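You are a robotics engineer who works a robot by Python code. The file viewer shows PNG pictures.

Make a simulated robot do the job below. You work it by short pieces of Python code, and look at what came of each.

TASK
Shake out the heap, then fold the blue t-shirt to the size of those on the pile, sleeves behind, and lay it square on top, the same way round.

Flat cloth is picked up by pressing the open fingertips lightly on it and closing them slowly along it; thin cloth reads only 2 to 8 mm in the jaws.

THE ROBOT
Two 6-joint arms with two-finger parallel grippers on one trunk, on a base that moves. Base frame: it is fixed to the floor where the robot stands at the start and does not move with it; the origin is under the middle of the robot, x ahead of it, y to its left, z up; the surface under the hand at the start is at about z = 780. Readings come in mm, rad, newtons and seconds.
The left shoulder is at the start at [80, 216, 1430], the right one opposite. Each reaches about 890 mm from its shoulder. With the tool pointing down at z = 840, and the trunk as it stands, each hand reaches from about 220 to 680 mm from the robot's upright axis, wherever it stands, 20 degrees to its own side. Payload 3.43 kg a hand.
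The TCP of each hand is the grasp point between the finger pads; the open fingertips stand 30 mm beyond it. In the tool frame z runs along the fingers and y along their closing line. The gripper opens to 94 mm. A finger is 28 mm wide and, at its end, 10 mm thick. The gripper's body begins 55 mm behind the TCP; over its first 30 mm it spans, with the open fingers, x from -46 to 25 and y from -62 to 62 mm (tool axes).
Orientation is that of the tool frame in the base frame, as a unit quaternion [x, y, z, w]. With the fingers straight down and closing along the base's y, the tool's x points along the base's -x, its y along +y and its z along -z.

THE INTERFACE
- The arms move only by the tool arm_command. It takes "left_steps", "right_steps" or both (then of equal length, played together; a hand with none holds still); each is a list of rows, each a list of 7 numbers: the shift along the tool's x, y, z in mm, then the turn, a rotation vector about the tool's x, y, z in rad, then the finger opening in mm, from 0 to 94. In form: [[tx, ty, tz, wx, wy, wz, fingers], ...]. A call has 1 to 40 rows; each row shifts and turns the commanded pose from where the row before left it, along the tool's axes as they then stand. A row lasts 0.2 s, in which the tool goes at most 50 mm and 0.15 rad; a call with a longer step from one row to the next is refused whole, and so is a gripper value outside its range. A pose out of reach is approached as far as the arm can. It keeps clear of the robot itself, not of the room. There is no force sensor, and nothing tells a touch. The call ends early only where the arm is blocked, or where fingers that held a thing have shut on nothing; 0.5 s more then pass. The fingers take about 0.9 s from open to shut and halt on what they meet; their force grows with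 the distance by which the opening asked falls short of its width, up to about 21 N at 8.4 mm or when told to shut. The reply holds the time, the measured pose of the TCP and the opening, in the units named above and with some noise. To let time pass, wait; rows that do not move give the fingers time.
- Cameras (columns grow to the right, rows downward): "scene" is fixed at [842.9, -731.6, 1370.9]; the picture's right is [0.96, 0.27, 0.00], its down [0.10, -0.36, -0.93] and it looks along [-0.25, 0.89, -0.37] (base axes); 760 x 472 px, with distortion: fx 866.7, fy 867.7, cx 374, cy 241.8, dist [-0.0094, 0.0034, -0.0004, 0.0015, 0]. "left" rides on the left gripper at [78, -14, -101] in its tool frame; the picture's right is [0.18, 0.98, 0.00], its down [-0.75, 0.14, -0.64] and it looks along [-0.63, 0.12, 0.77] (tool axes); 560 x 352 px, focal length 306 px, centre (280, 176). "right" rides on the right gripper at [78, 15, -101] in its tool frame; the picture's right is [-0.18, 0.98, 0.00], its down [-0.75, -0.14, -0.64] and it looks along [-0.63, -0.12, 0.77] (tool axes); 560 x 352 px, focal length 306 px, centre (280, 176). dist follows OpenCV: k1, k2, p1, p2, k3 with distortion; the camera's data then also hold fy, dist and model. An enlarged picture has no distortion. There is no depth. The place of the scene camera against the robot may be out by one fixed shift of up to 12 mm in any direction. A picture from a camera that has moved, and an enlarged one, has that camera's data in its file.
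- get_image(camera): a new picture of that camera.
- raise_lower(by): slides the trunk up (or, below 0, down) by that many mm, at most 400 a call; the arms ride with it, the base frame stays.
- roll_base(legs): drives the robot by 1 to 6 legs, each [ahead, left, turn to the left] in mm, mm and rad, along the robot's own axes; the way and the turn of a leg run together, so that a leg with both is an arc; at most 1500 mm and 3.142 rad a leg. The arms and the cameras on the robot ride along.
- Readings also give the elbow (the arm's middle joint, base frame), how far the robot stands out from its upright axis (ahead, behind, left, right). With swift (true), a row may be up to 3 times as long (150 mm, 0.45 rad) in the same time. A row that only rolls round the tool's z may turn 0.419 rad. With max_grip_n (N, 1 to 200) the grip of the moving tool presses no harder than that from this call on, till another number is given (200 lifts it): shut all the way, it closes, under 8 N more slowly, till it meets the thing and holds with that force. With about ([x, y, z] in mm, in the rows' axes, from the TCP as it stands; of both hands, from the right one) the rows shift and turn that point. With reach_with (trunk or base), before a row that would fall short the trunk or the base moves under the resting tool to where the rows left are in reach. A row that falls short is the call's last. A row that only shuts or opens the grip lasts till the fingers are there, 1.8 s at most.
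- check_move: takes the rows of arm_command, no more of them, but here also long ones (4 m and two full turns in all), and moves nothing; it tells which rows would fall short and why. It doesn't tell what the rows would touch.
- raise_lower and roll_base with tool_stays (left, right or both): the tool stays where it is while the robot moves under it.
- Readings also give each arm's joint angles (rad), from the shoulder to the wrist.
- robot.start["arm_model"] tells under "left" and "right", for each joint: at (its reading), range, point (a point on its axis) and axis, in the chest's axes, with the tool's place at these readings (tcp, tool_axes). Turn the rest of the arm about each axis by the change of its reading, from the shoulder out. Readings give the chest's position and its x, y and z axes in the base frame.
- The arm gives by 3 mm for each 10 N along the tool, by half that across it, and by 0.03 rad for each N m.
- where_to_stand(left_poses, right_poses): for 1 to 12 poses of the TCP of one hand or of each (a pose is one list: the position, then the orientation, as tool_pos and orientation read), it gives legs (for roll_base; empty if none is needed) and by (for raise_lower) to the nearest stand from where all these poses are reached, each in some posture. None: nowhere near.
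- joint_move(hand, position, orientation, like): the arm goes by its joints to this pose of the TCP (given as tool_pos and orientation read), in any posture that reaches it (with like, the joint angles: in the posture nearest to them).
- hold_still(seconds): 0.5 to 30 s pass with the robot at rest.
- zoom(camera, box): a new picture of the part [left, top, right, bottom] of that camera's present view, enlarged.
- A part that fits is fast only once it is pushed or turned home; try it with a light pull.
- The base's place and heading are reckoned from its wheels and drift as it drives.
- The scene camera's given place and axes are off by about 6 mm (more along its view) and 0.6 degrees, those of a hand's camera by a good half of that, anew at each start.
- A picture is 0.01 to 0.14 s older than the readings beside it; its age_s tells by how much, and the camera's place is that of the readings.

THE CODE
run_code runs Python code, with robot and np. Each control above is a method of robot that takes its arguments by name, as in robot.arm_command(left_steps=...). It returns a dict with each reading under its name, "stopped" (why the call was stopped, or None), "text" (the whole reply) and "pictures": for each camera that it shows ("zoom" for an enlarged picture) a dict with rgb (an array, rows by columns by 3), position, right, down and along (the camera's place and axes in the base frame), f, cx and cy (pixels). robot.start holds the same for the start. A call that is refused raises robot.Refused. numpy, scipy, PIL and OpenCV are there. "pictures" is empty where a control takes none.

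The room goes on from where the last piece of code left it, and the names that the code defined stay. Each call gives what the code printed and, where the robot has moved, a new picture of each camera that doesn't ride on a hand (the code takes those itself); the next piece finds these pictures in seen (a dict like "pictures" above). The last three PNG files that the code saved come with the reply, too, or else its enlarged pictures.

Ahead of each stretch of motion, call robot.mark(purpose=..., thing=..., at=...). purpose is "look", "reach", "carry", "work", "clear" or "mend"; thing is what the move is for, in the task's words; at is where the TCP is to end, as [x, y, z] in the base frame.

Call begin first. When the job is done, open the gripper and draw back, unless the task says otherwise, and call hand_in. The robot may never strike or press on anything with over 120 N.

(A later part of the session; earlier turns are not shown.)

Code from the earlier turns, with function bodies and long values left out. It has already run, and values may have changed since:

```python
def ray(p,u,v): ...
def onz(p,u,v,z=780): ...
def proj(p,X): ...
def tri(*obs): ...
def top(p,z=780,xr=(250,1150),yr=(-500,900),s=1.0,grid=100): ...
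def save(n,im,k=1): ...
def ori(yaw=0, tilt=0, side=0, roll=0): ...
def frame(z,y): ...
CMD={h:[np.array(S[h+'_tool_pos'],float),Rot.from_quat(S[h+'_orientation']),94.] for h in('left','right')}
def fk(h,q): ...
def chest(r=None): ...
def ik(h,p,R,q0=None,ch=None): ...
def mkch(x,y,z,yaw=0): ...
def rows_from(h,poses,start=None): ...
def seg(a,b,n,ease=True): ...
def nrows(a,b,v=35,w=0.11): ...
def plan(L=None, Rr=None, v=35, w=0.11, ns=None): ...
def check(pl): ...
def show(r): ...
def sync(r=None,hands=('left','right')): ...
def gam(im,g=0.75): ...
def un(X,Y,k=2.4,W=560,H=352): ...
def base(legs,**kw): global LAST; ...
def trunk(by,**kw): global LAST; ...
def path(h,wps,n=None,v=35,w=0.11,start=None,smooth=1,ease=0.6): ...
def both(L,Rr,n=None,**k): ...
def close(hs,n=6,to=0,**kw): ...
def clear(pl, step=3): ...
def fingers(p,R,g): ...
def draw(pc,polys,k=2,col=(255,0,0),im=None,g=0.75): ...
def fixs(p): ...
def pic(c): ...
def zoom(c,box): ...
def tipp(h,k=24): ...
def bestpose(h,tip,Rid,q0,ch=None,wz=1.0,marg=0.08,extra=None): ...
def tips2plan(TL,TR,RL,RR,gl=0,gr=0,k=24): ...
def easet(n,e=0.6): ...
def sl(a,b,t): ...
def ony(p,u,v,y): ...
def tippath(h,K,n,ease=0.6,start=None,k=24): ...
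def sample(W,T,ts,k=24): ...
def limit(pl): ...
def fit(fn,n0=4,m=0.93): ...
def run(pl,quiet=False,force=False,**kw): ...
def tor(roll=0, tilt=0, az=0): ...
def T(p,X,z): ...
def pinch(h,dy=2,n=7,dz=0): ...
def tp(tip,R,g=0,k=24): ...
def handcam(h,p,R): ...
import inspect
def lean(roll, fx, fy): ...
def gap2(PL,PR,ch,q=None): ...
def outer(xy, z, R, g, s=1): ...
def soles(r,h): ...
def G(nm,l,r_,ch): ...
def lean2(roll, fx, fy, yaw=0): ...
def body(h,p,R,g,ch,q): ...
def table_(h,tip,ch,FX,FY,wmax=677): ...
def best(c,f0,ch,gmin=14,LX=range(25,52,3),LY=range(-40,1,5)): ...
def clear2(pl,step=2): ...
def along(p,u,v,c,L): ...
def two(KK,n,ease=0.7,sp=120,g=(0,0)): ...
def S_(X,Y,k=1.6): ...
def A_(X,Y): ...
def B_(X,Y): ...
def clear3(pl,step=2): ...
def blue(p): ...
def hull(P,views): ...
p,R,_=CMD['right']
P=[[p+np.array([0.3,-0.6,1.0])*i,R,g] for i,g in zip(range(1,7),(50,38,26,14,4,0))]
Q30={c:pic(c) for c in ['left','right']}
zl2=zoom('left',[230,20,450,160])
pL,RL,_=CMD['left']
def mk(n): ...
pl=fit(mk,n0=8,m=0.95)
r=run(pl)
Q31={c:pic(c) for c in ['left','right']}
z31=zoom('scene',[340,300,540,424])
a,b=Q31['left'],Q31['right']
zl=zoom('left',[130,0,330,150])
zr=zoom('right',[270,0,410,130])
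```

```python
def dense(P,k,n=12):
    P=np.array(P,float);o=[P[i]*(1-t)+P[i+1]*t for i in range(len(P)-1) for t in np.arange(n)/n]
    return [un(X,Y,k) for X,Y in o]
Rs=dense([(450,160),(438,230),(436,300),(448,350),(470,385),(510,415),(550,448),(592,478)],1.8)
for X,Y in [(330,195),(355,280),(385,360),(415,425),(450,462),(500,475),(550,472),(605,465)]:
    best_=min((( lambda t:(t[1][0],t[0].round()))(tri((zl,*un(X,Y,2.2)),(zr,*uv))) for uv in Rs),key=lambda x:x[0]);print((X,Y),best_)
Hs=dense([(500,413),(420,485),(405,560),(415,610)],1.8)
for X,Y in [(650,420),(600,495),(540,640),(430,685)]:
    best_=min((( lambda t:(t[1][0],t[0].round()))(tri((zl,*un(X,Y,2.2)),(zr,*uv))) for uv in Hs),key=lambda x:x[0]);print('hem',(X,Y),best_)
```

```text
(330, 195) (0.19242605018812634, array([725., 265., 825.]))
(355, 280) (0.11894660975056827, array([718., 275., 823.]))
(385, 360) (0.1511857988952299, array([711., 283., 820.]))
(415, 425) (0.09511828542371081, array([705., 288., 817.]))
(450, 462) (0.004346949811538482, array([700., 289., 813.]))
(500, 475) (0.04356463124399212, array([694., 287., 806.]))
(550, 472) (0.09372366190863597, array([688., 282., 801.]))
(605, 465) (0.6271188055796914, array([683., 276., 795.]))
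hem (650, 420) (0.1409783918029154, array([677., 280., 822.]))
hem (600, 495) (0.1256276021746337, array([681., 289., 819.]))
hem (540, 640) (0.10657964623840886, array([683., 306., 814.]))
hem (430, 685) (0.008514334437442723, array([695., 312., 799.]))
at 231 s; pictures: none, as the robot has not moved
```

```python
Rg=lean2(-180,0,43,yaw=135)
def mk(n):
    W=tippath('left',[tp([735,308,852],lean2(-180,0,38,yaw=131),36,30),tp([723,295,826],Rg,34,30),tp([700,272,816],Rg,34,30)],0,k=30)
    return {'left':sample(W,[0,0.6,0.78,1],easet(n,0.5),k=30)}
pl=fit(mk,n0=10,m=0.85);clear3(pl);check(pl);clear(pl,3)
robot.mark(purpose='mend',thing='far shoulder of the blue t-shirt',at=list(map(float,pl['left'][-1][0].round())))
r=run(pl);soles(r,'left')
zl=zoom('left',[150,0,410,170]);save('zl',gam(zl['rgb'],0.65)[::-1,::-1].copy(),2.2)
zr=zoom('right',[270,0,450,150]);save('zr',gam(zr['rgb'],0.55)[::-1,::-1].copy(),1.8)
```

```text
gaps [123. 123. 124. 127. 130. 117. 104.  96.  96.] xmax 896 ymin -222 err 27.0 0.0 wdL 673
15 rows; left hand would fall short: row 3, 4, 5, 6, 7, 8, 9 (row 3: joint 5 at its end (1 is at the shoulder); short by 4.0 mm and 0.07 rad; the last pose is in reach with the trunk moved by 50.0 mm; with reach_with the robot looks for a place from which the rows are in reach)
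gap 98 (at 15) xmax 888 ymax 454 zmin(body) 811 ikerr 25.8 0.0 [ 0.24  0.61  0.    0.75  0.4  -2.01 -0.97] [-0.26  0.47  0.    0.86  1.08 -1.43 -0.24]
Traceback (most recent call last):
  File "code126", line 7, in <module>
    r=run(pl);soles(r,'left')
  File "code38", line 10, in run
    if 'every row is in reach' not in t: raise RuntimeError(t)
                                         ^^^^^^^^^^^^^^^^^^^^^
RuntimeError: left hand would fall short: row 3, 4, 5, 6, 7, 8, 9 (row 3: joint 5 at its end (1 is at the shoulder); short by 4.0 mm and 0.07 rad; the last pose is in reach with the trunk moved by 50.0 mm; with reach_with the robot looks for a place from which the rows are in reach)
at 231 s; pictures: scene
```

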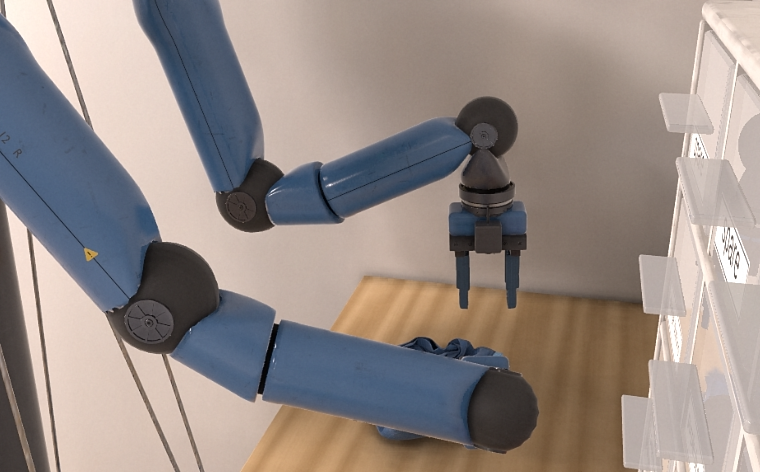

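```python
for fx,fy in [(-12,38),(-16,36),(-18,40)]:
    Rg=lean2(-180,fx,fy,yaw=137)
    def mk(n):
        W=tippath('left',[tp([730,306,850],lean2(-180,fx,fy-9,yaw=131),36,30),tp([720,294,824],lean2(-180,fx,fy-2,yaw=137),34,30),tp([700,272,814.5],Rg,34,30)],0,k=30)
        return {'left':sample(W,[0,0.58,0.78,1],easet(n,0.5),k=30)}
    pl=fit(mk,n0=10,m=0.85);print(fx,fy);check(pl);clear(pl,3)
```

```text
-12 38
15 rows; left hand would fall short: row 4, 5, 6, 8 (row 4: joint 5 at its end (1 is at the shoulder); short by 2.0 mm and 0.052 rad; another posture of the arm reaches the last pose; with reach_with the robot looks for a place from which the rows are in reach)
gap 99 (at 15) xmax 827 ymax 471 zmin(body) 811 ikerr 10.8 0.0 [ 0.31  0.41  0.    1.13  0.54 -1.98 -0.88] [-0.26  0.47  0.    0.86  1.08 -1.43 -0.24]
-16 36
15 rows; left hand would fall short: row 5 (row 5: joint 5 at its end (1 is at the shoulder); short by 6.0 mm and 0.105 rad; another posture of the arm reaches the last pose; with reach_with the robot looks for a place from which the rows are in reach)
gap 99 (at 15) xmax 815 ymax 476 zmin(body) 811 ikerr 3.9 0.0 [ 0.33  0.36  0.    1.21  0.58 -1.95 -0.88] [-0.26  0.47  0.    0.86  1.08 -1.43 -0.24]
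-18 40
16 rows; left hand would fall short: row 4, 5, 7 (row 4: joint 5 at its end (1 is at the shoulder); short by 5.0 mm and 0.105 rad; another posture of the arm reaches the last pose; with reach_with the robot looks for a place from which the rows are in reach)
gap 101 (at 15) xmax 815 ymax 487 zmin(body) 811 ikerr 7.0 0.0 [ 0.36  0.38  0.    1.14  0.63 -1.95 -0.88] [-0.26  0.47  0.    0.86  1.08 -1.43 -0.24]
at 231 s; pictures: scene
```

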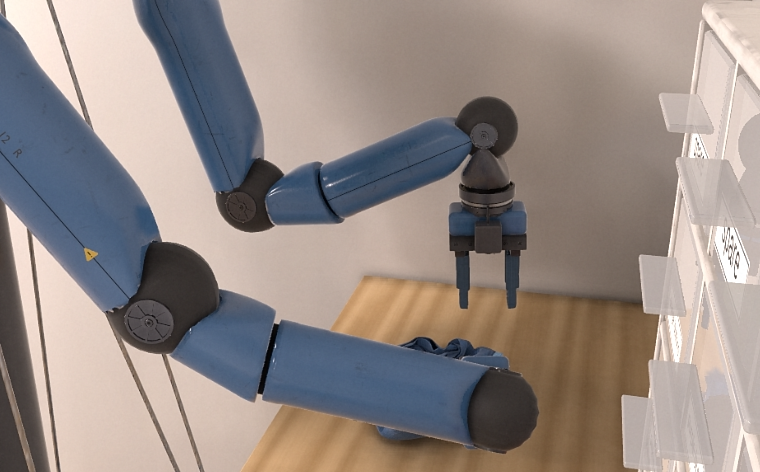

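```python
Rg=lean2(-180,-16,36,yaw=137)
def mk(n):
    W=tippath('left',[tp([724,302,860],lean2(-180,-14,7,yaw=115),40,30),tp([723,299,836],lean2(-180,-18,24,yaw=130),36,30),tp([716,290,821],lean2(-180,-17,33,yaw=137),34,30),tp([700,272,814.5],Rg,34,30)],0,k=30)
    return {'left':sample(W,[0,0.33,0.62,0.8,1],easet(n,0.5),k=30)}
pl=fit(mk,n0=10,m=0.85);check(pl);clear(pl,2)
robot.mark(purpose='mend',thing='far shoulder of the blue t-shirt',at=list(map(float,pl['left'][-1][0].round())))
r=run(pl);soles(r,'left')
zl=zoom('left',[150,0,410,170]);save('zl',gam(zl['rgb'],0.65)[::-1,::-1].copy(),2.2)
zr=zoom('right',[270,0,450,150]);save('zr',gam(zr['rgb'],0.55)[::-1,::-1].copy(),1.8)
```

```text
15 rows; every row is in reach
gap 99 (at 14) xmax 815 ymax 473 zmin(body) 811 ikerr 0.0 0.0 [ 0.33  0.36  0.    1.21  0.58 -1.95 -0.88] [-0.26  0.47  0.    0.86  1.08 -1.43 -0.24]
t 234.6 stopped: None
left [704.8, 288.6, 837.5] err [-0.7 -1.4 -0.3] 0.005 grip 35.8 q [0.333, 0.351, 0.0, 1.223, 0.581, -1.948, -0.871]
right [725.5, 126.6, 841.2] err [0.5 0.7 1.2] 0.003 grip 7.6 q [-0.26, 0.464, 0.0, 0.864, 1.082, -1.433, -0.232]
base [209.3, 39.0, -0.002] chest [209.6, 41.9, 1360.3]
left +y sole [711.4 283.6 801.3] -y sole [687.4 257.5 827. ]
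at 235 s; pictures: scene, zl.png, zr.png
```

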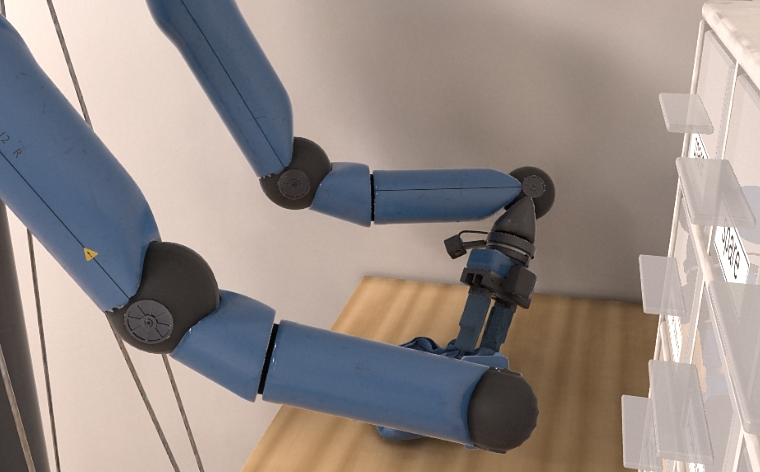

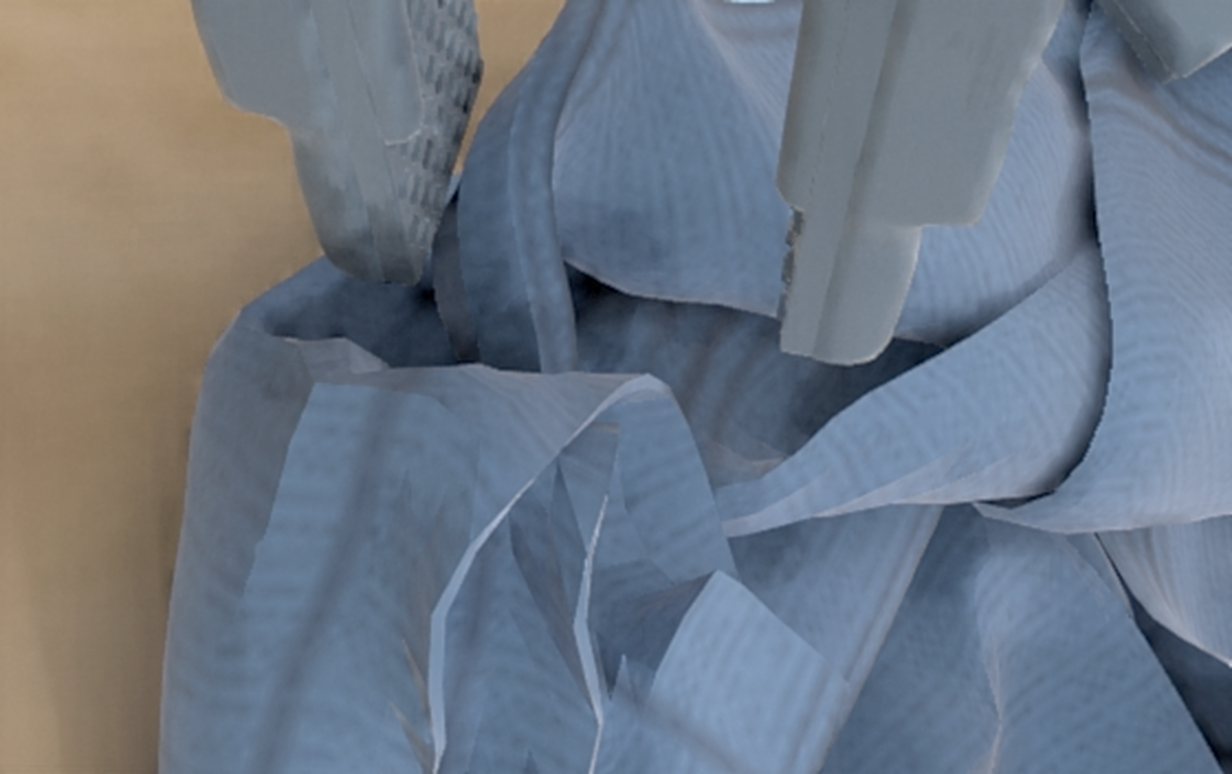

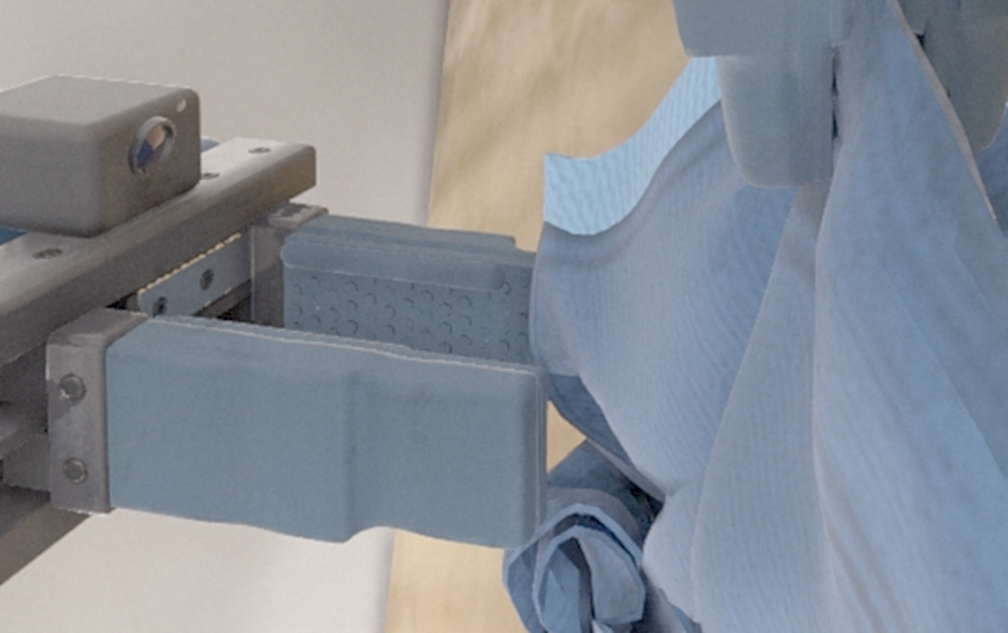

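```python
P=[]
for t,g,f,fx in [(0.05,34,30,-15),(0.1,33,24,-14),(0.2,28,20,-13),(0.4,21,18,-12),(0.6,14,17,-12),(0.8,7,16,-12),(1,0,16,-12)]:
    P.append(outer((709-6*t,280.5-6*t),802+1.5*t,lean2(-180,fx,f,yaw=137),g,1))
pl={'left':P+[P[-1]]};check(pl)
robot.mark(purpose='mend',thing='far shoulder of the blue t-shirt',at=list(map(float,P[-1][0].round())))
r=run(pl);soles(r,'left')
zl=zoom('left',[150,0,410,170]);save('zl',gam(zl['rgb'],0.65)[::-1,::-1].copy(),2.2)
zr=zoom('right',[270,0,450,150]);save('zr',gam(zr['rgb'],0.55)[::-1,::-1].copy(),1.8)
```

```text
8 rows; every row is in reach
t 236.3 stopped: None
left [702.6, 283.7, 832.6] err [-1.4 -1.  -0.5] 0.005 grip 3.2 q [0.23, 0.206, 0.0, 1.517, 0.346, -1.824, -0.876]
right [725.2, 126.4, 841.1] err [0.2 0.5 1.1] 0.003 grip 7.6 q [-0.26, 0.463, 0.0, 0.866, 1.082, -1.435, -0.23]
base [209.3, 39.0, -0.002] chest [209.7, 41.8, 1360.3]
left +y sole [705.3 277.3 802.9] -y sole [698.  269.5 806. ]
at 237 s; pictures: scene, zl.png, zr.png
```

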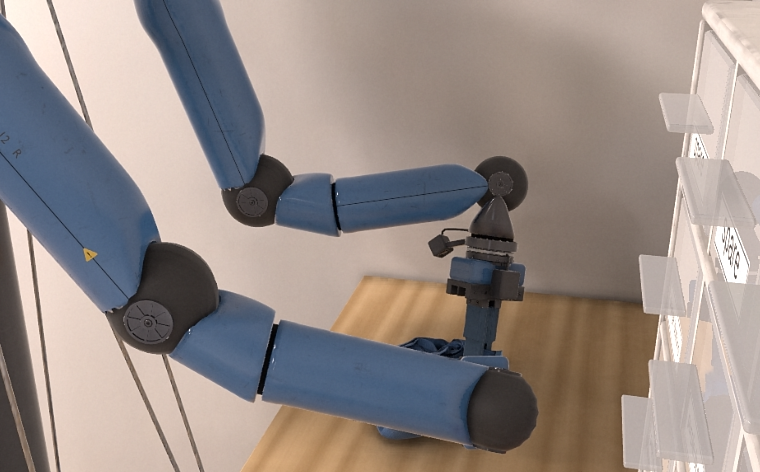

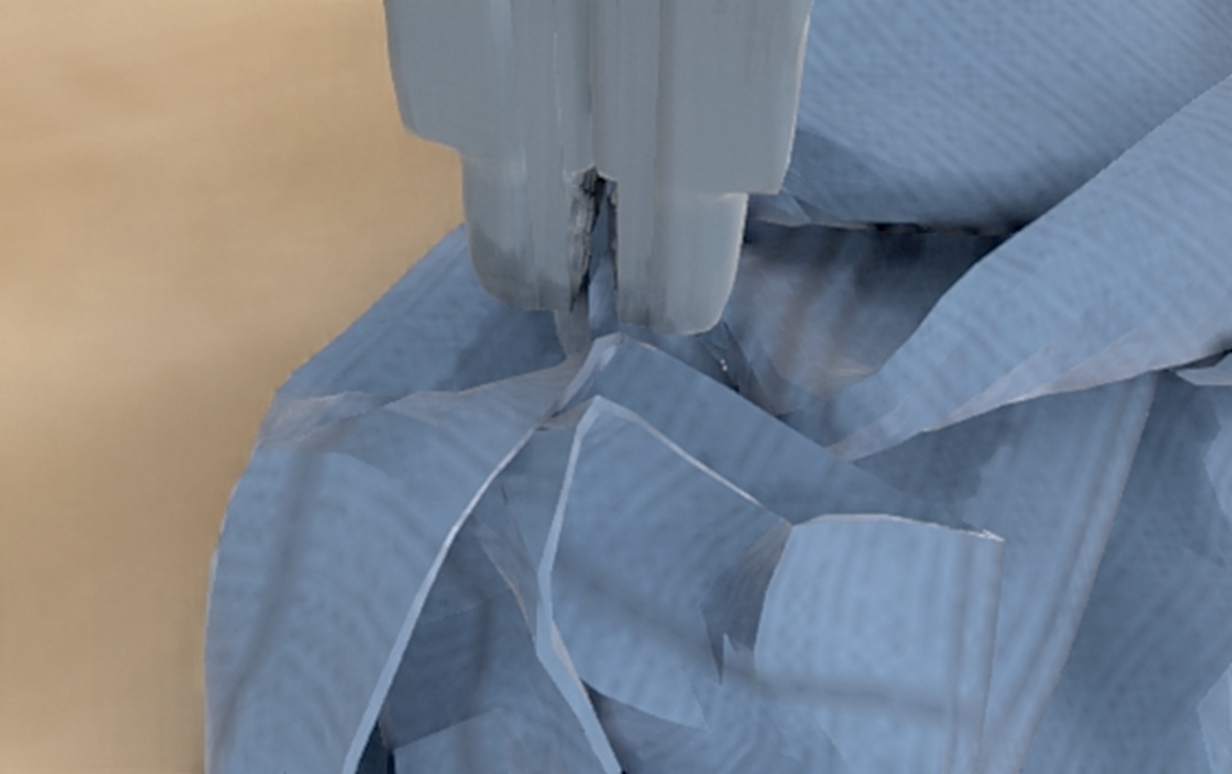

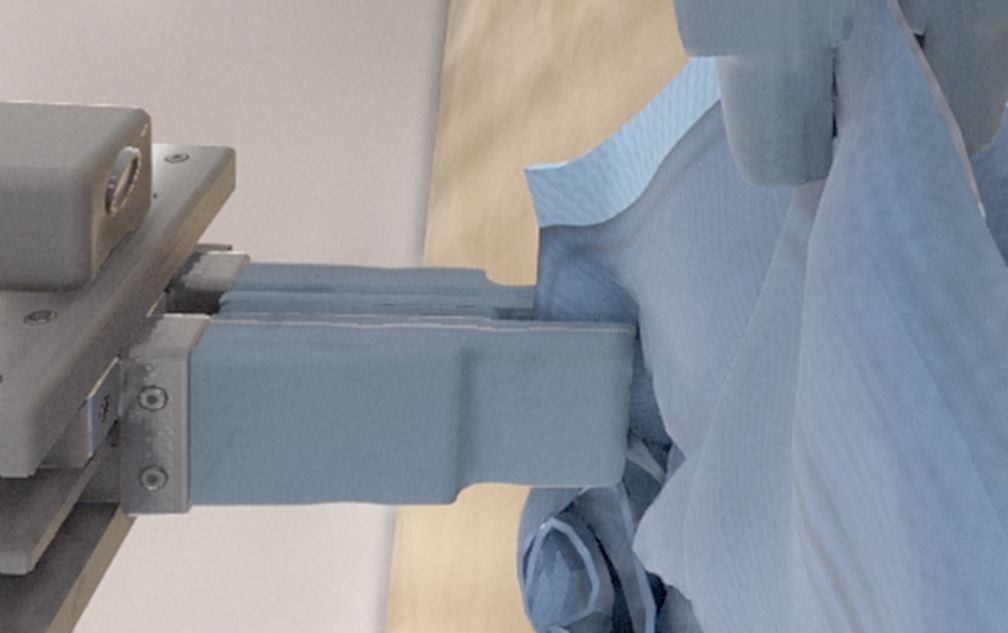

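```python
def LR(pr,yaw,l,r_,psi,sp=122,dz=-9):
    pr=np.array(pr,float);pl_=pr+sp*np.array([np.cos(np.radians(yaw)),np.sin(np.radians(yaw)),0])+[0,0,dz]
    return tp(pl_,lean2(-180+psi,*l,yaw=yaw),0,30),tp(pr,lean2(0,*r_,yaw=yaw),0,30)
def two2(K,n,ease=0.7):
    KL=[k[0] for k in K];KR=[k[1] for k in K];WL=tippath('left',KL,0,k=30);WR=tippath('right',KR,0,k=30)
    d=[max(np.linalg.norm(b[0]-a[0])/40,np.linalg.norm(e[0]-c[0])/40,(a[1].inv()*b[1]).magnitude()/0.13,(c[1].inv()*e[1]).magnitude()/0.13)+0.1 for a,b,c,e in zip(WL,WL[1:],WR,WR[1:])]
    T=np.r_[0,np.cumsum(d)];T/=T[-1];t=easet(n,ease)
    return {'left':sample(WL,T,t,k=30),'right':sample(WR,T,t,k=30)}
q0={'left':[0,0.2,0,1.6,0,-1.7,-1.0],'right':[0,0.2,0,1.5,0,-1.2,0]}
def G2(nm,k):
    ch=chest();A=body('left',*k[0][:2],8,ch,q0['left']);B=body('right',*k[1][:2],8,ch,q0['right'])
    gp=(np.linalg.norm(A[2][:,None]-B[2][None],axis=2)-A[3][:,None]-B[3][None]).min()
    print('%-8s gap %3.0f xmax %4.0f zminL %4.0f zminR %4.0f yminR %4.0f err %.1f %.1f wd %.0f %.0f'%(nm,gp,(A[2][:-6,0]+A[3][:-6]).max(),(A[2][:-6,2]-A[3][:-6]).min(),(B[2][:-6,2]-B[3][:-6]).min(),(B[2][:,1]-B[3]).min(),A[1],B[1],A[4],B[4]),A[0].round(2),B[0].round(2))
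k0=(tp([708,262,850],lean2(-180,-8,8,yaw=135),0,30),tp([700,142,870],lean2(0,25,48,yaw=35),0,30))
k1=LR((670,112,950),45,(12,-14),(52,18),92)
k2=LR((700,112,1030),26,(22,-15),(62,4),100)
k3=LR((760,115,1110),12,(30,-15),(66,0),105)
k4=LR((858,110,1170),0,(38,-15),(68,0),105)
k5=LR((862,-10,1215),0,(38,-20),(68,0),105)
k6=LR((872,-197,1030),0,(42,-35),(68,0),100)
k7=LR((866,-100,940),0,(36,-30),(68,-25),80)
k8=LR((862,-8,858),0,(30,-30),(68,-50),60)
for nm in ['k0','k1','k2','k3','k4','k5','k6','k7','k8']: G2(nm,globals()[nm])
pl=two2([k0,k1,k2,k3],22);print(limit(pl));clear2(pl);check(pl)
print([round(np.linalg.norm((a[0]+a[1].apply([0,0,30]))-(b[0]+b[1].apply([0,0,30])))) for a,b in zip(pl['left'],pl['right'])])
```

```text
k0       gap  94 xmax  765 zminL  923 zminR  875 yminR -222 err 0.0 0.0 wd 506 561 [ 0.12  0.2   0.    1.7   0.21 -1.92 -0.83] [-0.3   0.24  0.    1.44  0.89 -1.44 -0.13]
k1       gap  62 xmax  779 zminL  966 zminR  948 yminR -222 err 0.0 0.0 wd 442 411 [-0.13  0.22  0.    1.96 -0.02 -1.85 -0.6 ] [-0.42 -0.1   0.    2.07  0.52 -1.18 -0.21]
k2       gap  28 xmax  822 zminL  990 zminR  948 yminR -222 err 0.0 0.0 wd 443 369 [-0.19  0.38  0.    1.96 -0.03 -1.88 -0.72] [-0.69 -0.07  0.    2.23 -0.2  -1.09  0.27]
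k3       gap -13 xmax  882 zminL 1035 zminR  963 yminR -222 err 0.0 0.0 wd 476 390 [-0.19  0.6   0.    1.82  0.01 -1.84 -0.83] [-0.76  0.19  0.    2.15 -0.51 -1.29  0.4 ]
k4       gap -40 xmax  974 zminL 1102 zminR 1010 yminR -222 err 0.0 0.0 wd 555 463 [-0.18  0.85  0.    1.47  0.09 -1.62 -1.  ] [-0.68  0.49  0.    1.88 -0.64 -1.33  0.47]
k5       gap -10 xmax  978 zminL 1148 zminR 1004 yminR -222 err 0.0 0.0 wd 586 396 [-0.35  1.    0.    1.3   0.04 -1.57 -0.82] [-0.44  0.46  0.    2.13 -0.4  -1.45  0.22]
k6       gap   9 xmax  980 zminL 1019 zminR  955 yminR -261 err 0.0 0.0 wd 680 439 [-0.57  1.08  0.    0.42 -0.01 -0.59 -0.58] [ 0.06  0.09  0.    1.97  0.08 -0.87 -0.07]
k7       gap  23 xmax  986 zminL  952 zminR  884 yminR -222 err 0.0 0.0 wd 673 508 [-0.43  0.89  0.    0.58  0.18 -0.7  -1.23] [-0.3   0.06  0.    1.69 -0.72 -0.7   0.3 ]
k8       gap  40 xmax  991 zminL  875 zminR  804 yminR -222 err 2.6 0.0 wd 684 616 [-0.27  0.96  0.    0.22  0.54 -0.57 -2.05] [-0.58  0.24  0.    1.12 -1.43 -0.86  0.73]
0.7662871812547102
gaps [102.  99.  95.  84.  71.  64.  56.  41.  18.   1. -10. -13.] xmax 894 ymin -223 err 0.0 0.0 wdL 542
22 rows; every row is in reach
[125, 125, 124, 123, 122, 120, 117, 115, 114, 116, 119, 122, 121, 121, 121, 122, 122, 121, 121, 122, 122, 122]
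at 241 s; pictures: scene
```

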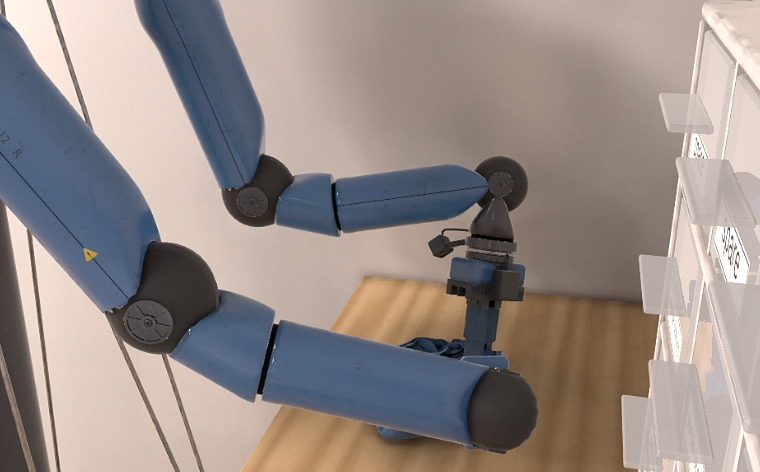

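```python
def LR(pr,yaw,l,r_,psi,sp=122,dz=-9,ry=0):
    pr=np.array(pr,float);pl_=pr+sp*np.array([np.cos(np.radians(yaw)),np.sin(np.radians(yaw)),0])+[0,0,dz]
    return tp(pl_,lean2(-180+psi,*l,yaw=yaw),0,30),tp(pr,lean2(0,*r_,yaw=yaw+ry),0,30)
k1=LR((670,112,950),45,(12,-14),(52,18),92)
k2=LR((700,108,1030),27,(21,-20),(62,6),98,ry=4)
k3=LR((755,100,1110),13,(28,-24),(68,5),102,ry=12)
k4=LR((858,90,1170),0,(33,-26),(72,5),102,ry=20)
k5=LR((862,-10,1215),0,(34,-27),(72,5),102,ry=12)
k6=LR((872,-197,1030),0,(42,-35),(72,0),100,ry=8)
k7=LR((866,-100,940),0,(37,-30),(70,-25),85,ry=5)
k8=LR((862,-8,858),0,(36,-28),(68,-45),65,ry=5)
for nm in ['k1','k2','k3','k4','k5','k6','k7','k8']: G2(nm,globals()[nm])
pl=two2([k0,k1,k2,k3],22);print(limit(pl));clear2(pl);check(pl)
pl2=two2([k0,k1,k2,k3,k4,k5,k6,k7,k8],40);check(pl2)
```

```text
k1       gap  62 xmax  779 zminL  966 zminR  948 yminR -222 err 0.0 0.0 wd 442 411 [-0.13  0.22  0.    1.96 -0.02 -1.85 -0.6 ] [-0.42 -0.1   0.    2.07  0.52 -1.18 -0.21]
k2       gap  48 xmax  819 zminL  985 zminR  948 yminR -222 err 0.0 0.0 wd 436 365 [-0.15  0.35  0.    1.98  0.05 -1.84 -0.71] [-0.61 -0.09  0.    2.24 -0.01 -1.07  0.13]
k3       gap  35 xmax  877 zminL 1027 zminR  955 yminR -222 err 0.0 0.0 wd 468 362 [-0.15  0.57  0.    1.86  0.16 -1.81 -0.78] [-0.57  0.09  0.    2.25 -0.1  -1.16  0.17]
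k4       gap  29 xmax  983 zminL 1111 zminR  986 yminR -222 err 0.0 0.0 wd 568 422 [-0.14  0.88  0.    1.4   0.29 -1.62 -0.97] [-0.47  0.36  0.    2.04 -0.09 -1.14  0.16]
k5       gap  26 xmax  985 zminL 1151 zminR  991 yminR -222 err 0.0 0.0 wd 591 380 [-0.3   1.01  0.    1.28  0.19 -1.57 -0.84] [-0.31  0.39  0.    2.19 -0.06 -1.32  0.13]
k6       gap  12 xmax  980 zminL 1019 zminR  954 yminR -278 err 0.0 0.0 wd 680 448 [-0.57  1.08  0.    0.42 -0.01 -0.59 -0.58] [ 0.14  0.07  0.    1.94  0.38 -0.8  -0.37]
k7       gap  24 xmax  983 zminL  951 zminR  879 yminR -222 err 0.0 0.0 wd 671 504 [-0.44  0.88  0.    0.61  0.16 -0.69 -1.12] [-0.25  0.02  0.    1.71 -0.57 -0.56  0.14]
k8       gap  28 xmax  981 zminL  869 zminR  803 yminR -222 err 0.0 0.0 wd 677 601 [-0.3   0.8   0.    0.51  0.34 -0.58 -1.76] [-0.54  0.18  0.    1.22 -1.36 -0.72  0.7 ]
0.7328397828662864
gaps [102.  99.  95.  86.  73.  65.  58.  50.  45.  40.  36.  35.] xmax 889 ymin -223 err 0.0 0.0 wdL 542
22 rows; every row is in reach
40 rows; every row is in reach
at 245 s; pictures: scene
```

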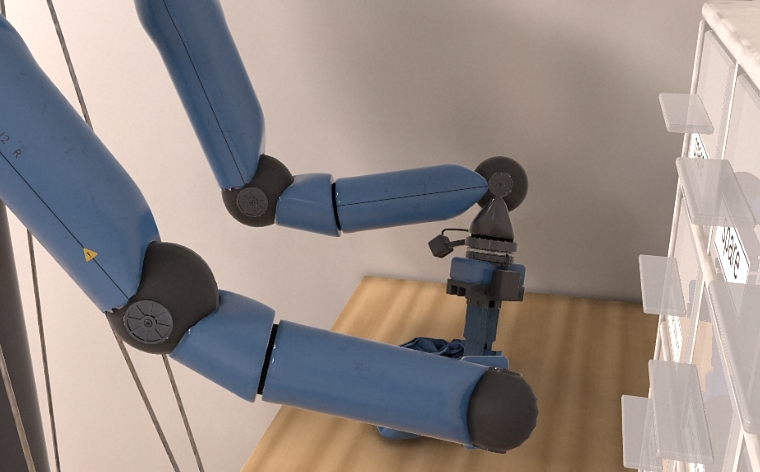

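```python
pl=two2([k0,k1,k2],17);print(limit(pl))
robot.mark(purpose='mend',thing='blue t-shirt, to hang it straight',at=list(map(float,pl['left'][-1][0].round())))
r=run(pl)
Q32={c:pic(c) for c in ['left','right']}
save('qr',gam(Q32['right']['rgb'],0.7)[::-1,::-1].copy(),2.0)
save('ql',gam(Q32['left']['rgb'],0.65)[::-1,::-1].copy(),2.0)
z32=zoom('scene',[300,200,700,472]);save('zs',gam(z32['rgb'],0.65),1.6)
```

```text
0.7519659734953955
t 248.7 stopped: None
left [794.2, 166.5, 1048.1] err [-0.6 -0.5  0.8] 0.004 grip 3.2 q [-0.154, 0.354, 0.0, 1.988, 0.054, -1.841, -0.709]
right [679.0, 94.0, 1045.2] err [0.9 0.9 1.2] 0.005 grip 7.6 q [-0.607, -0.082, 0.0, 2.239, -0.003, -1.072, 0.127]
base [209.3, 39.0, -0.002] chest [209.6, 41.7, 1360.3]
at 249 s; pictures: scene, qr.png, ql.png, zs.png
```

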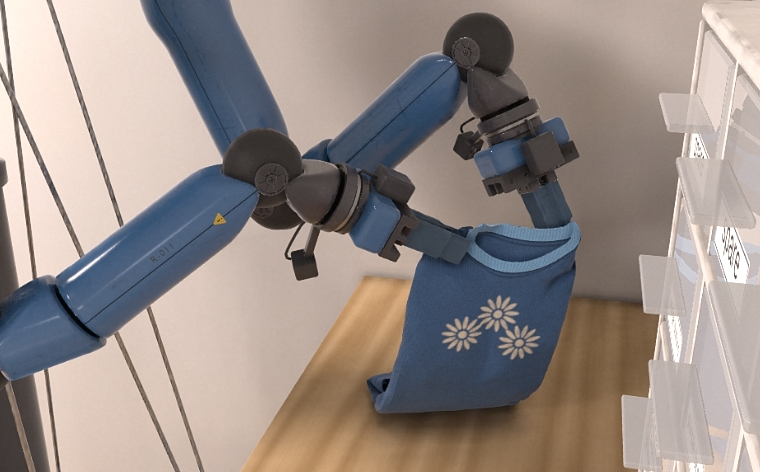

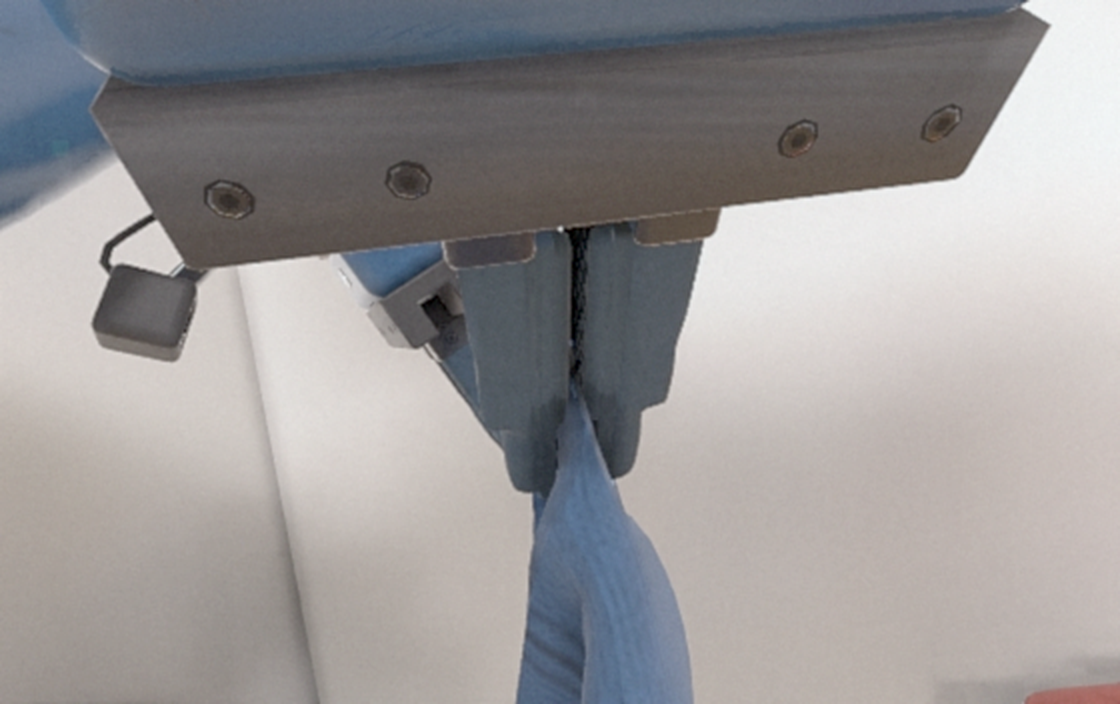

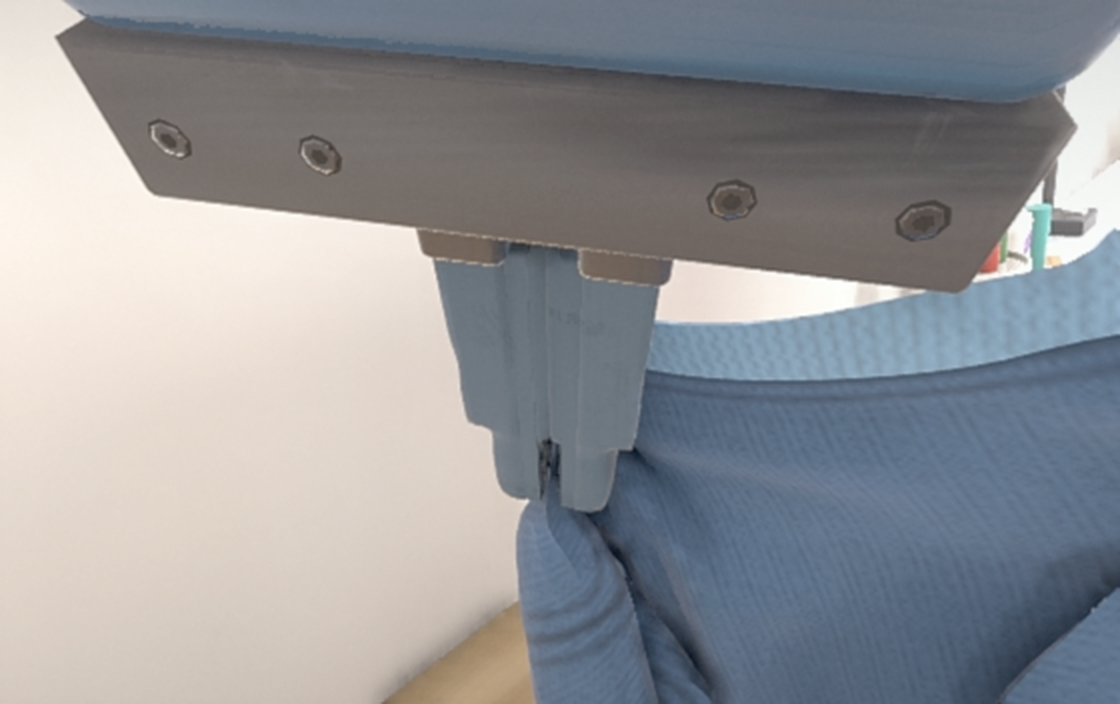

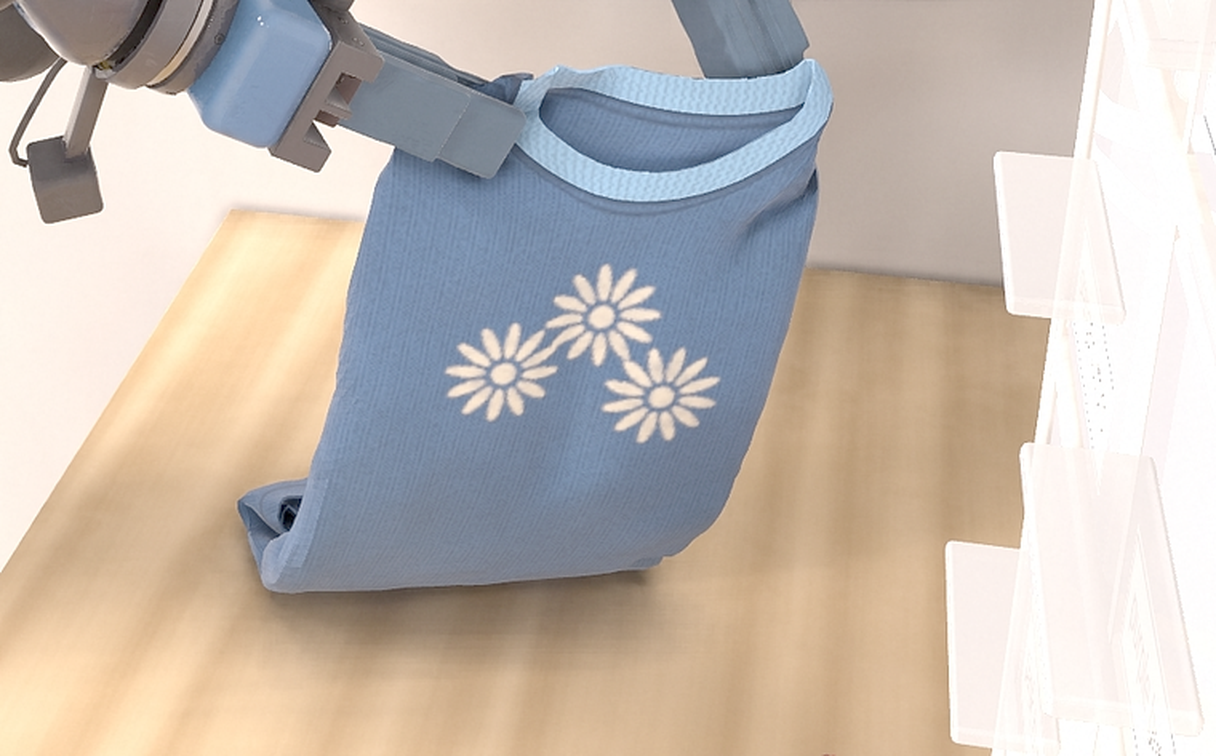

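```python
k3=LR((755,105,1105),13,(28,-24),(68,5),98,ry=12,sp=123)
k3b=LR((810,110,1150),5,(31,-26),(71,5),96,ry=18,sp=124)
pl=two2([k3,k3b],10);print(limit(pl));clear2(pl)
robot.mark(purpose='carry',thing='blue t-shirt',at=list(map(float,pl['left'][-1][0].round())))
r=run(pl)
Q33={c:pic(c) for c in ['left','right']}
save('ql',gam(Q33['left']['rgb'],0.65)[::-1,::-1].copy(),2.0)
z33=zoom('scene',[400,260,700,472]);save('zs',gam(z33['rgb'],0.7),1.6)
```

```text
0.4803832118001658
gaps [47. 43. 37. 34. 33. 33.] xmax 949 ymin -222 err 0.0 0.0 wdL 520
t 251.8 stopped: None
left [916.6, 131.3, 1164.0] err [-0.6  0.6 -0.1] 0.006 grip 3.2 q [-0.108, 0.742, 0.0, 1.639, 0.278, -1.73, -0.998]
right [786.1, 98.6, 1160.9] err [1.9 0.5 1.2] 0.005 grip 7.4 q [-0.543, 0.267, 0.0, 2.128, -0.117, -1.161, 0.173]
base [209.3, 39.0, -0.002] chest [209.7, 41.8, 1360.3]
at 252 s; pictures: scene, ql.png, zs.png
```

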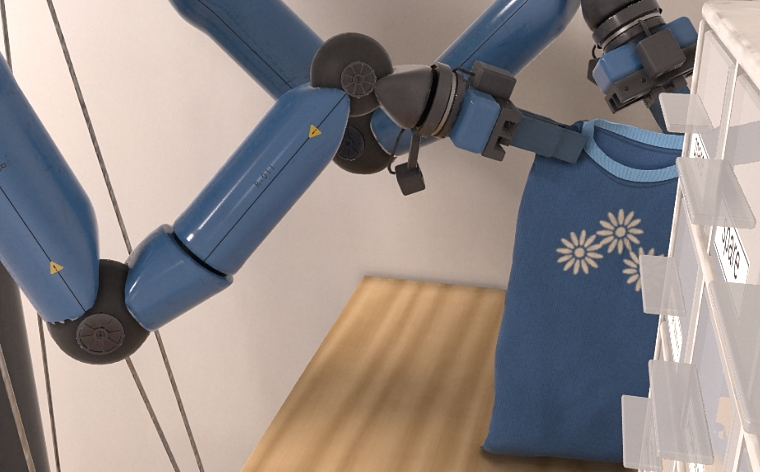

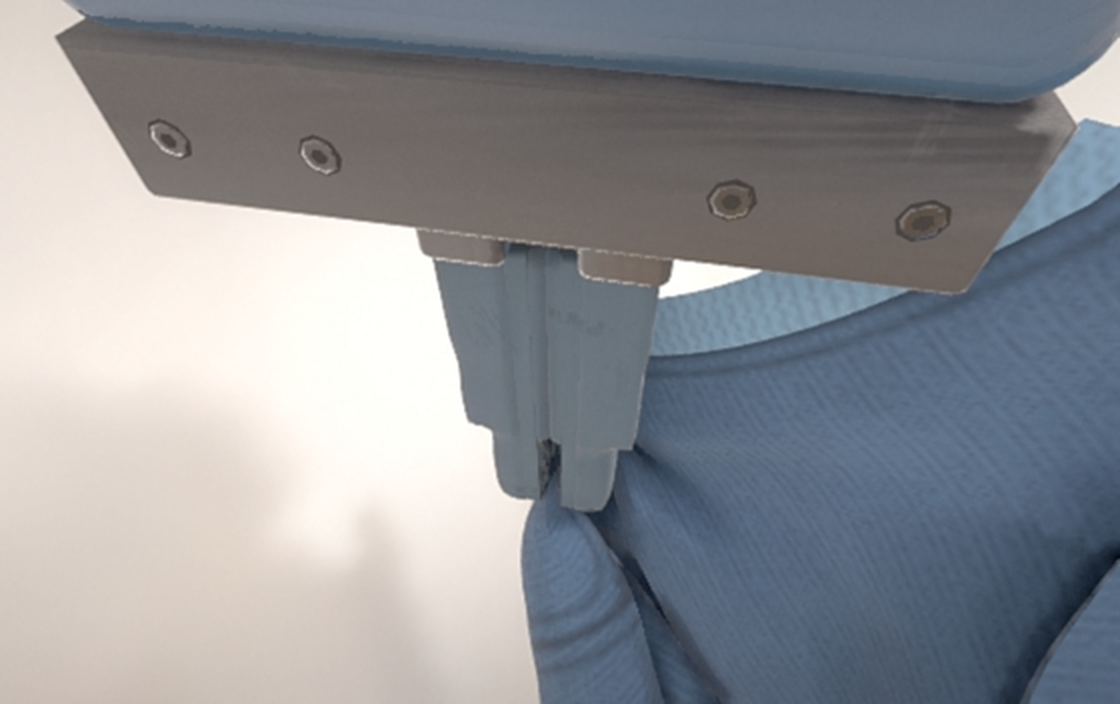

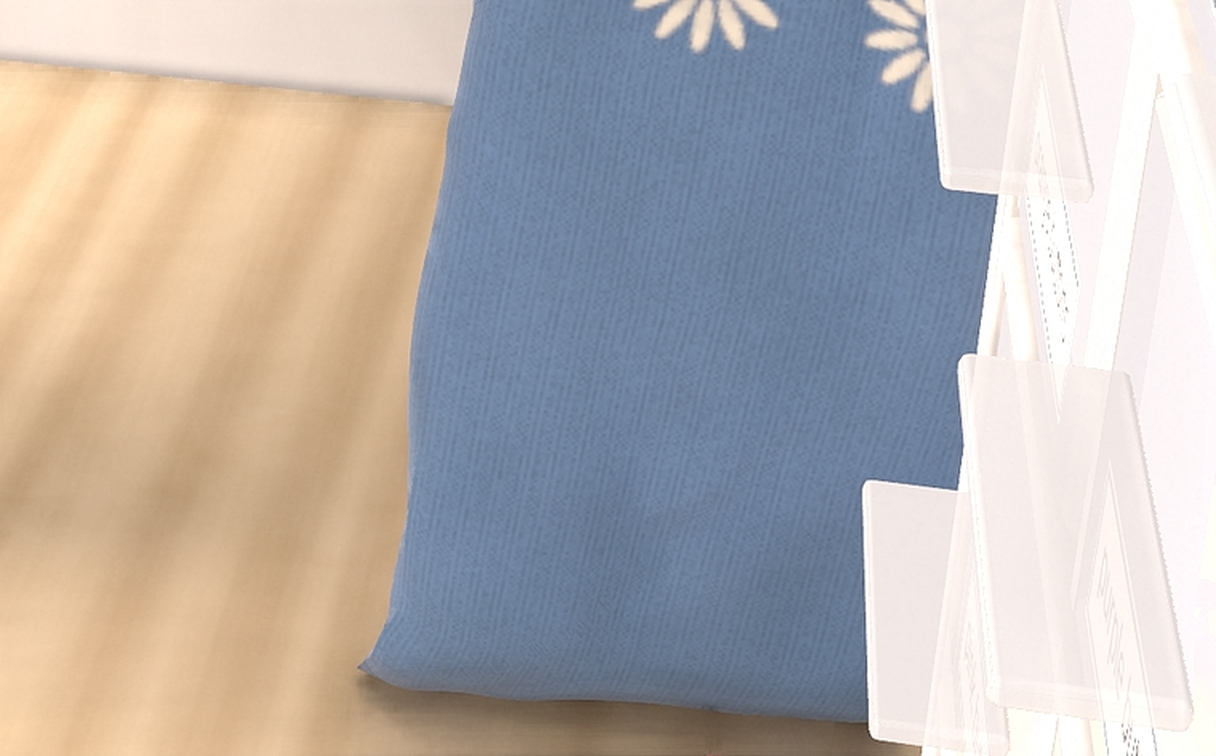

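```python
zs=zoom('scene',[465,400,585,472]);save('zs',gam(zs['rgb'],0.65),1.6)
s=pic('scene')
for uv in [(537,155),(523,195),(512,270),(501,330),(499,390),(489,437),(482,450),(495,456),(560,459),(620,463),(586,122),(579,253),(619,231)]:
    print(uv,[ony(s,*uv,y).round() for y in (95,125)])
print(onz(s,482,450,783).round(),onz(s,560,459,785).round())
zt=zoom('scene',[500,90,700,300]);save('zt',gam(zt['rgb'],0.7),1.5)
```

```text
(537, 155) [array([ 773.,   95., 1140.]), array([ 771.,  125., 1132.])]
(523, 195) [array([ 763.,   95., 1098.]), array([ 760.,  125., 1088.])]
(512, 270) [array([ 757.,   95., 1016.]), array([ 753.,  125., 1003.])]
(501, 330) [array([749.,  95., 946.]), array([746., 125., 931.])]
(499, 390) [array([751.,  95., 873.]), array([748., 125., 855.])]
(489, 437) [array([743.,  95., 811.]), array([739., 125., 790.])]
(482, 450) [array([736.,  95., 792.]), array([732., 125., 771.])]
(495, 456) [array([751.,  95., 787.]), array([748., 125., 765.])]
(560, 459) [array([822.,  95., 797.]), array([822., 125., 776.])]
(620, 463) [array([886.,  95., 804.]), array([887., 125., 783.])]
(586, 122) [array([ 817.,   95., 1176.]), array([ 816.,  125., 1169.])]
(579, 253) [array([ 822.,   95., 1043.]), array([ 821.,  125., 1031.])]
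(619, 231) [array([ 858.,   95., 1070.]), array([ 858.,  125., 1059.])]
[734. 107. 783.] [822. 112. 785.]
at 252 s; pictures: zs.png, zt.png
```

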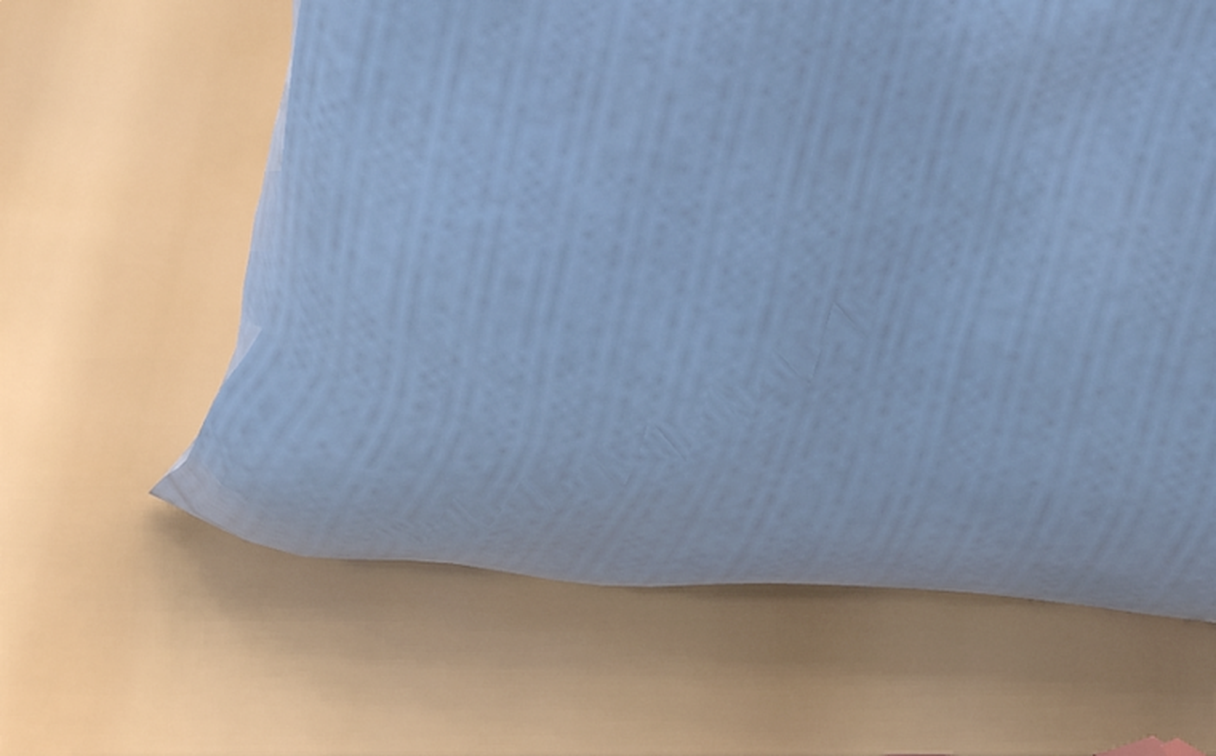

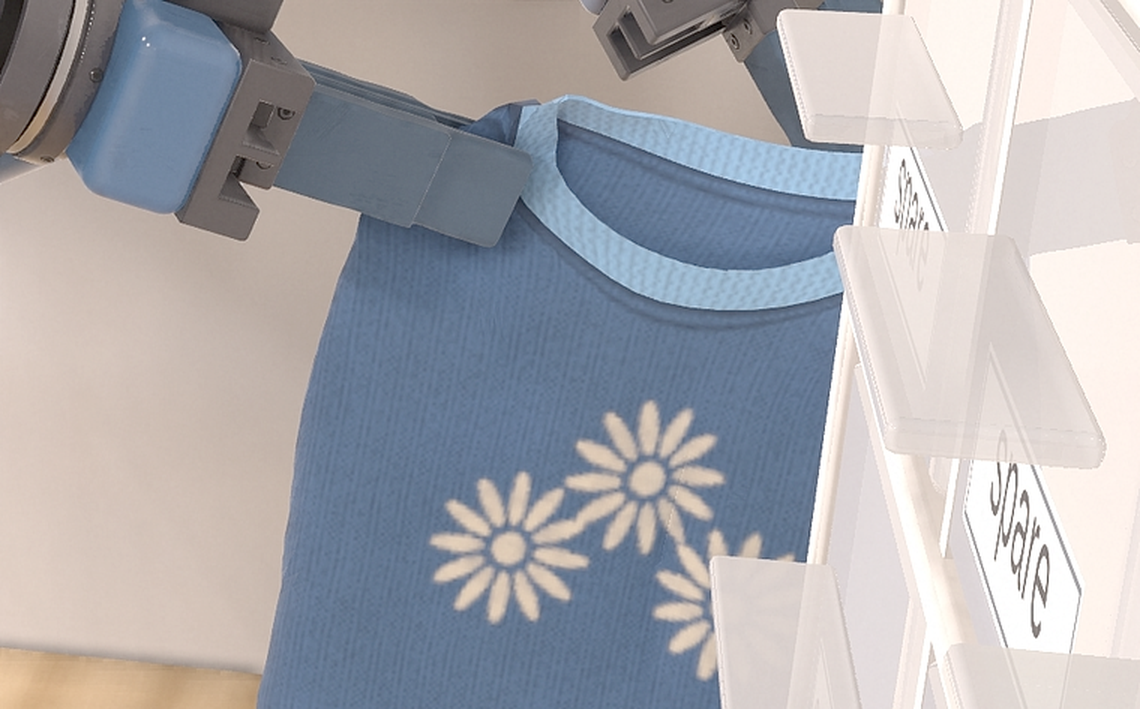

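```python
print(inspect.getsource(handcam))
def vis(k):
    X,Y=np.meshgrid(np.arange(1000,790,-20.),np.arange(40,-221,-20.),indexing='ij');P=np.stack([X,Y,np.full_like(X,835)],-1);o=[]
    for h,(p,R,g) in zip(('left','right'),k):
        c=handcam(h,p,R);uv=proj(c,P);fr=((P-np.array(c['position']))@np.array(c['along']))>0
        o.append(fr&(uv[...,0]>0)&(uv[...,0]<560)&(uv[...,1]>0)&(uv[...,1]<222))
    for i in range(X.shape[0]): print(int(X[i,0]),''.join('B' if a and b else 'L' if a else 'R' if b else '.' for a,b in zip(o[0][i],o[1][i])))
for nm,k in [('k6',LR((872,-197,1030),0,(44,-35),(72,0),96,ry=8)),('k6 psi40',LR((872,-197,1030),0,(44,-35),(72,0),40,ry=8)),('k8',LR((866,-8,858),0,(36,-28),(68,-45),65,ry=5))]:
    print(nm);vis(k)
```

```text
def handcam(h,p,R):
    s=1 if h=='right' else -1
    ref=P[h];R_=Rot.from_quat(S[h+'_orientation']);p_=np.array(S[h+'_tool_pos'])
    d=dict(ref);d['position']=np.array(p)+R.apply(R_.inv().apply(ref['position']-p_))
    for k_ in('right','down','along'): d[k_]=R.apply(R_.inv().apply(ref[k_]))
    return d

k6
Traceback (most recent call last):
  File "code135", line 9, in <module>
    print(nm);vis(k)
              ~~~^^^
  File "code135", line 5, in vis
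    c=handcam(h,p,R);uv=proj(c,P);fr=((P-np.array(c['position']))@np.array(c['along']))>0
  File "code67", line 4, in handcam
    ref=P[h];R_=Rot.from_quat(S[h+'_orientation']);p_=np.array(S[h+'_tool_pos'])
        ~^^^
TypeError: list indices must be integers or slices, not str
at 252 s; pictures: none, as the robot has not moved
```

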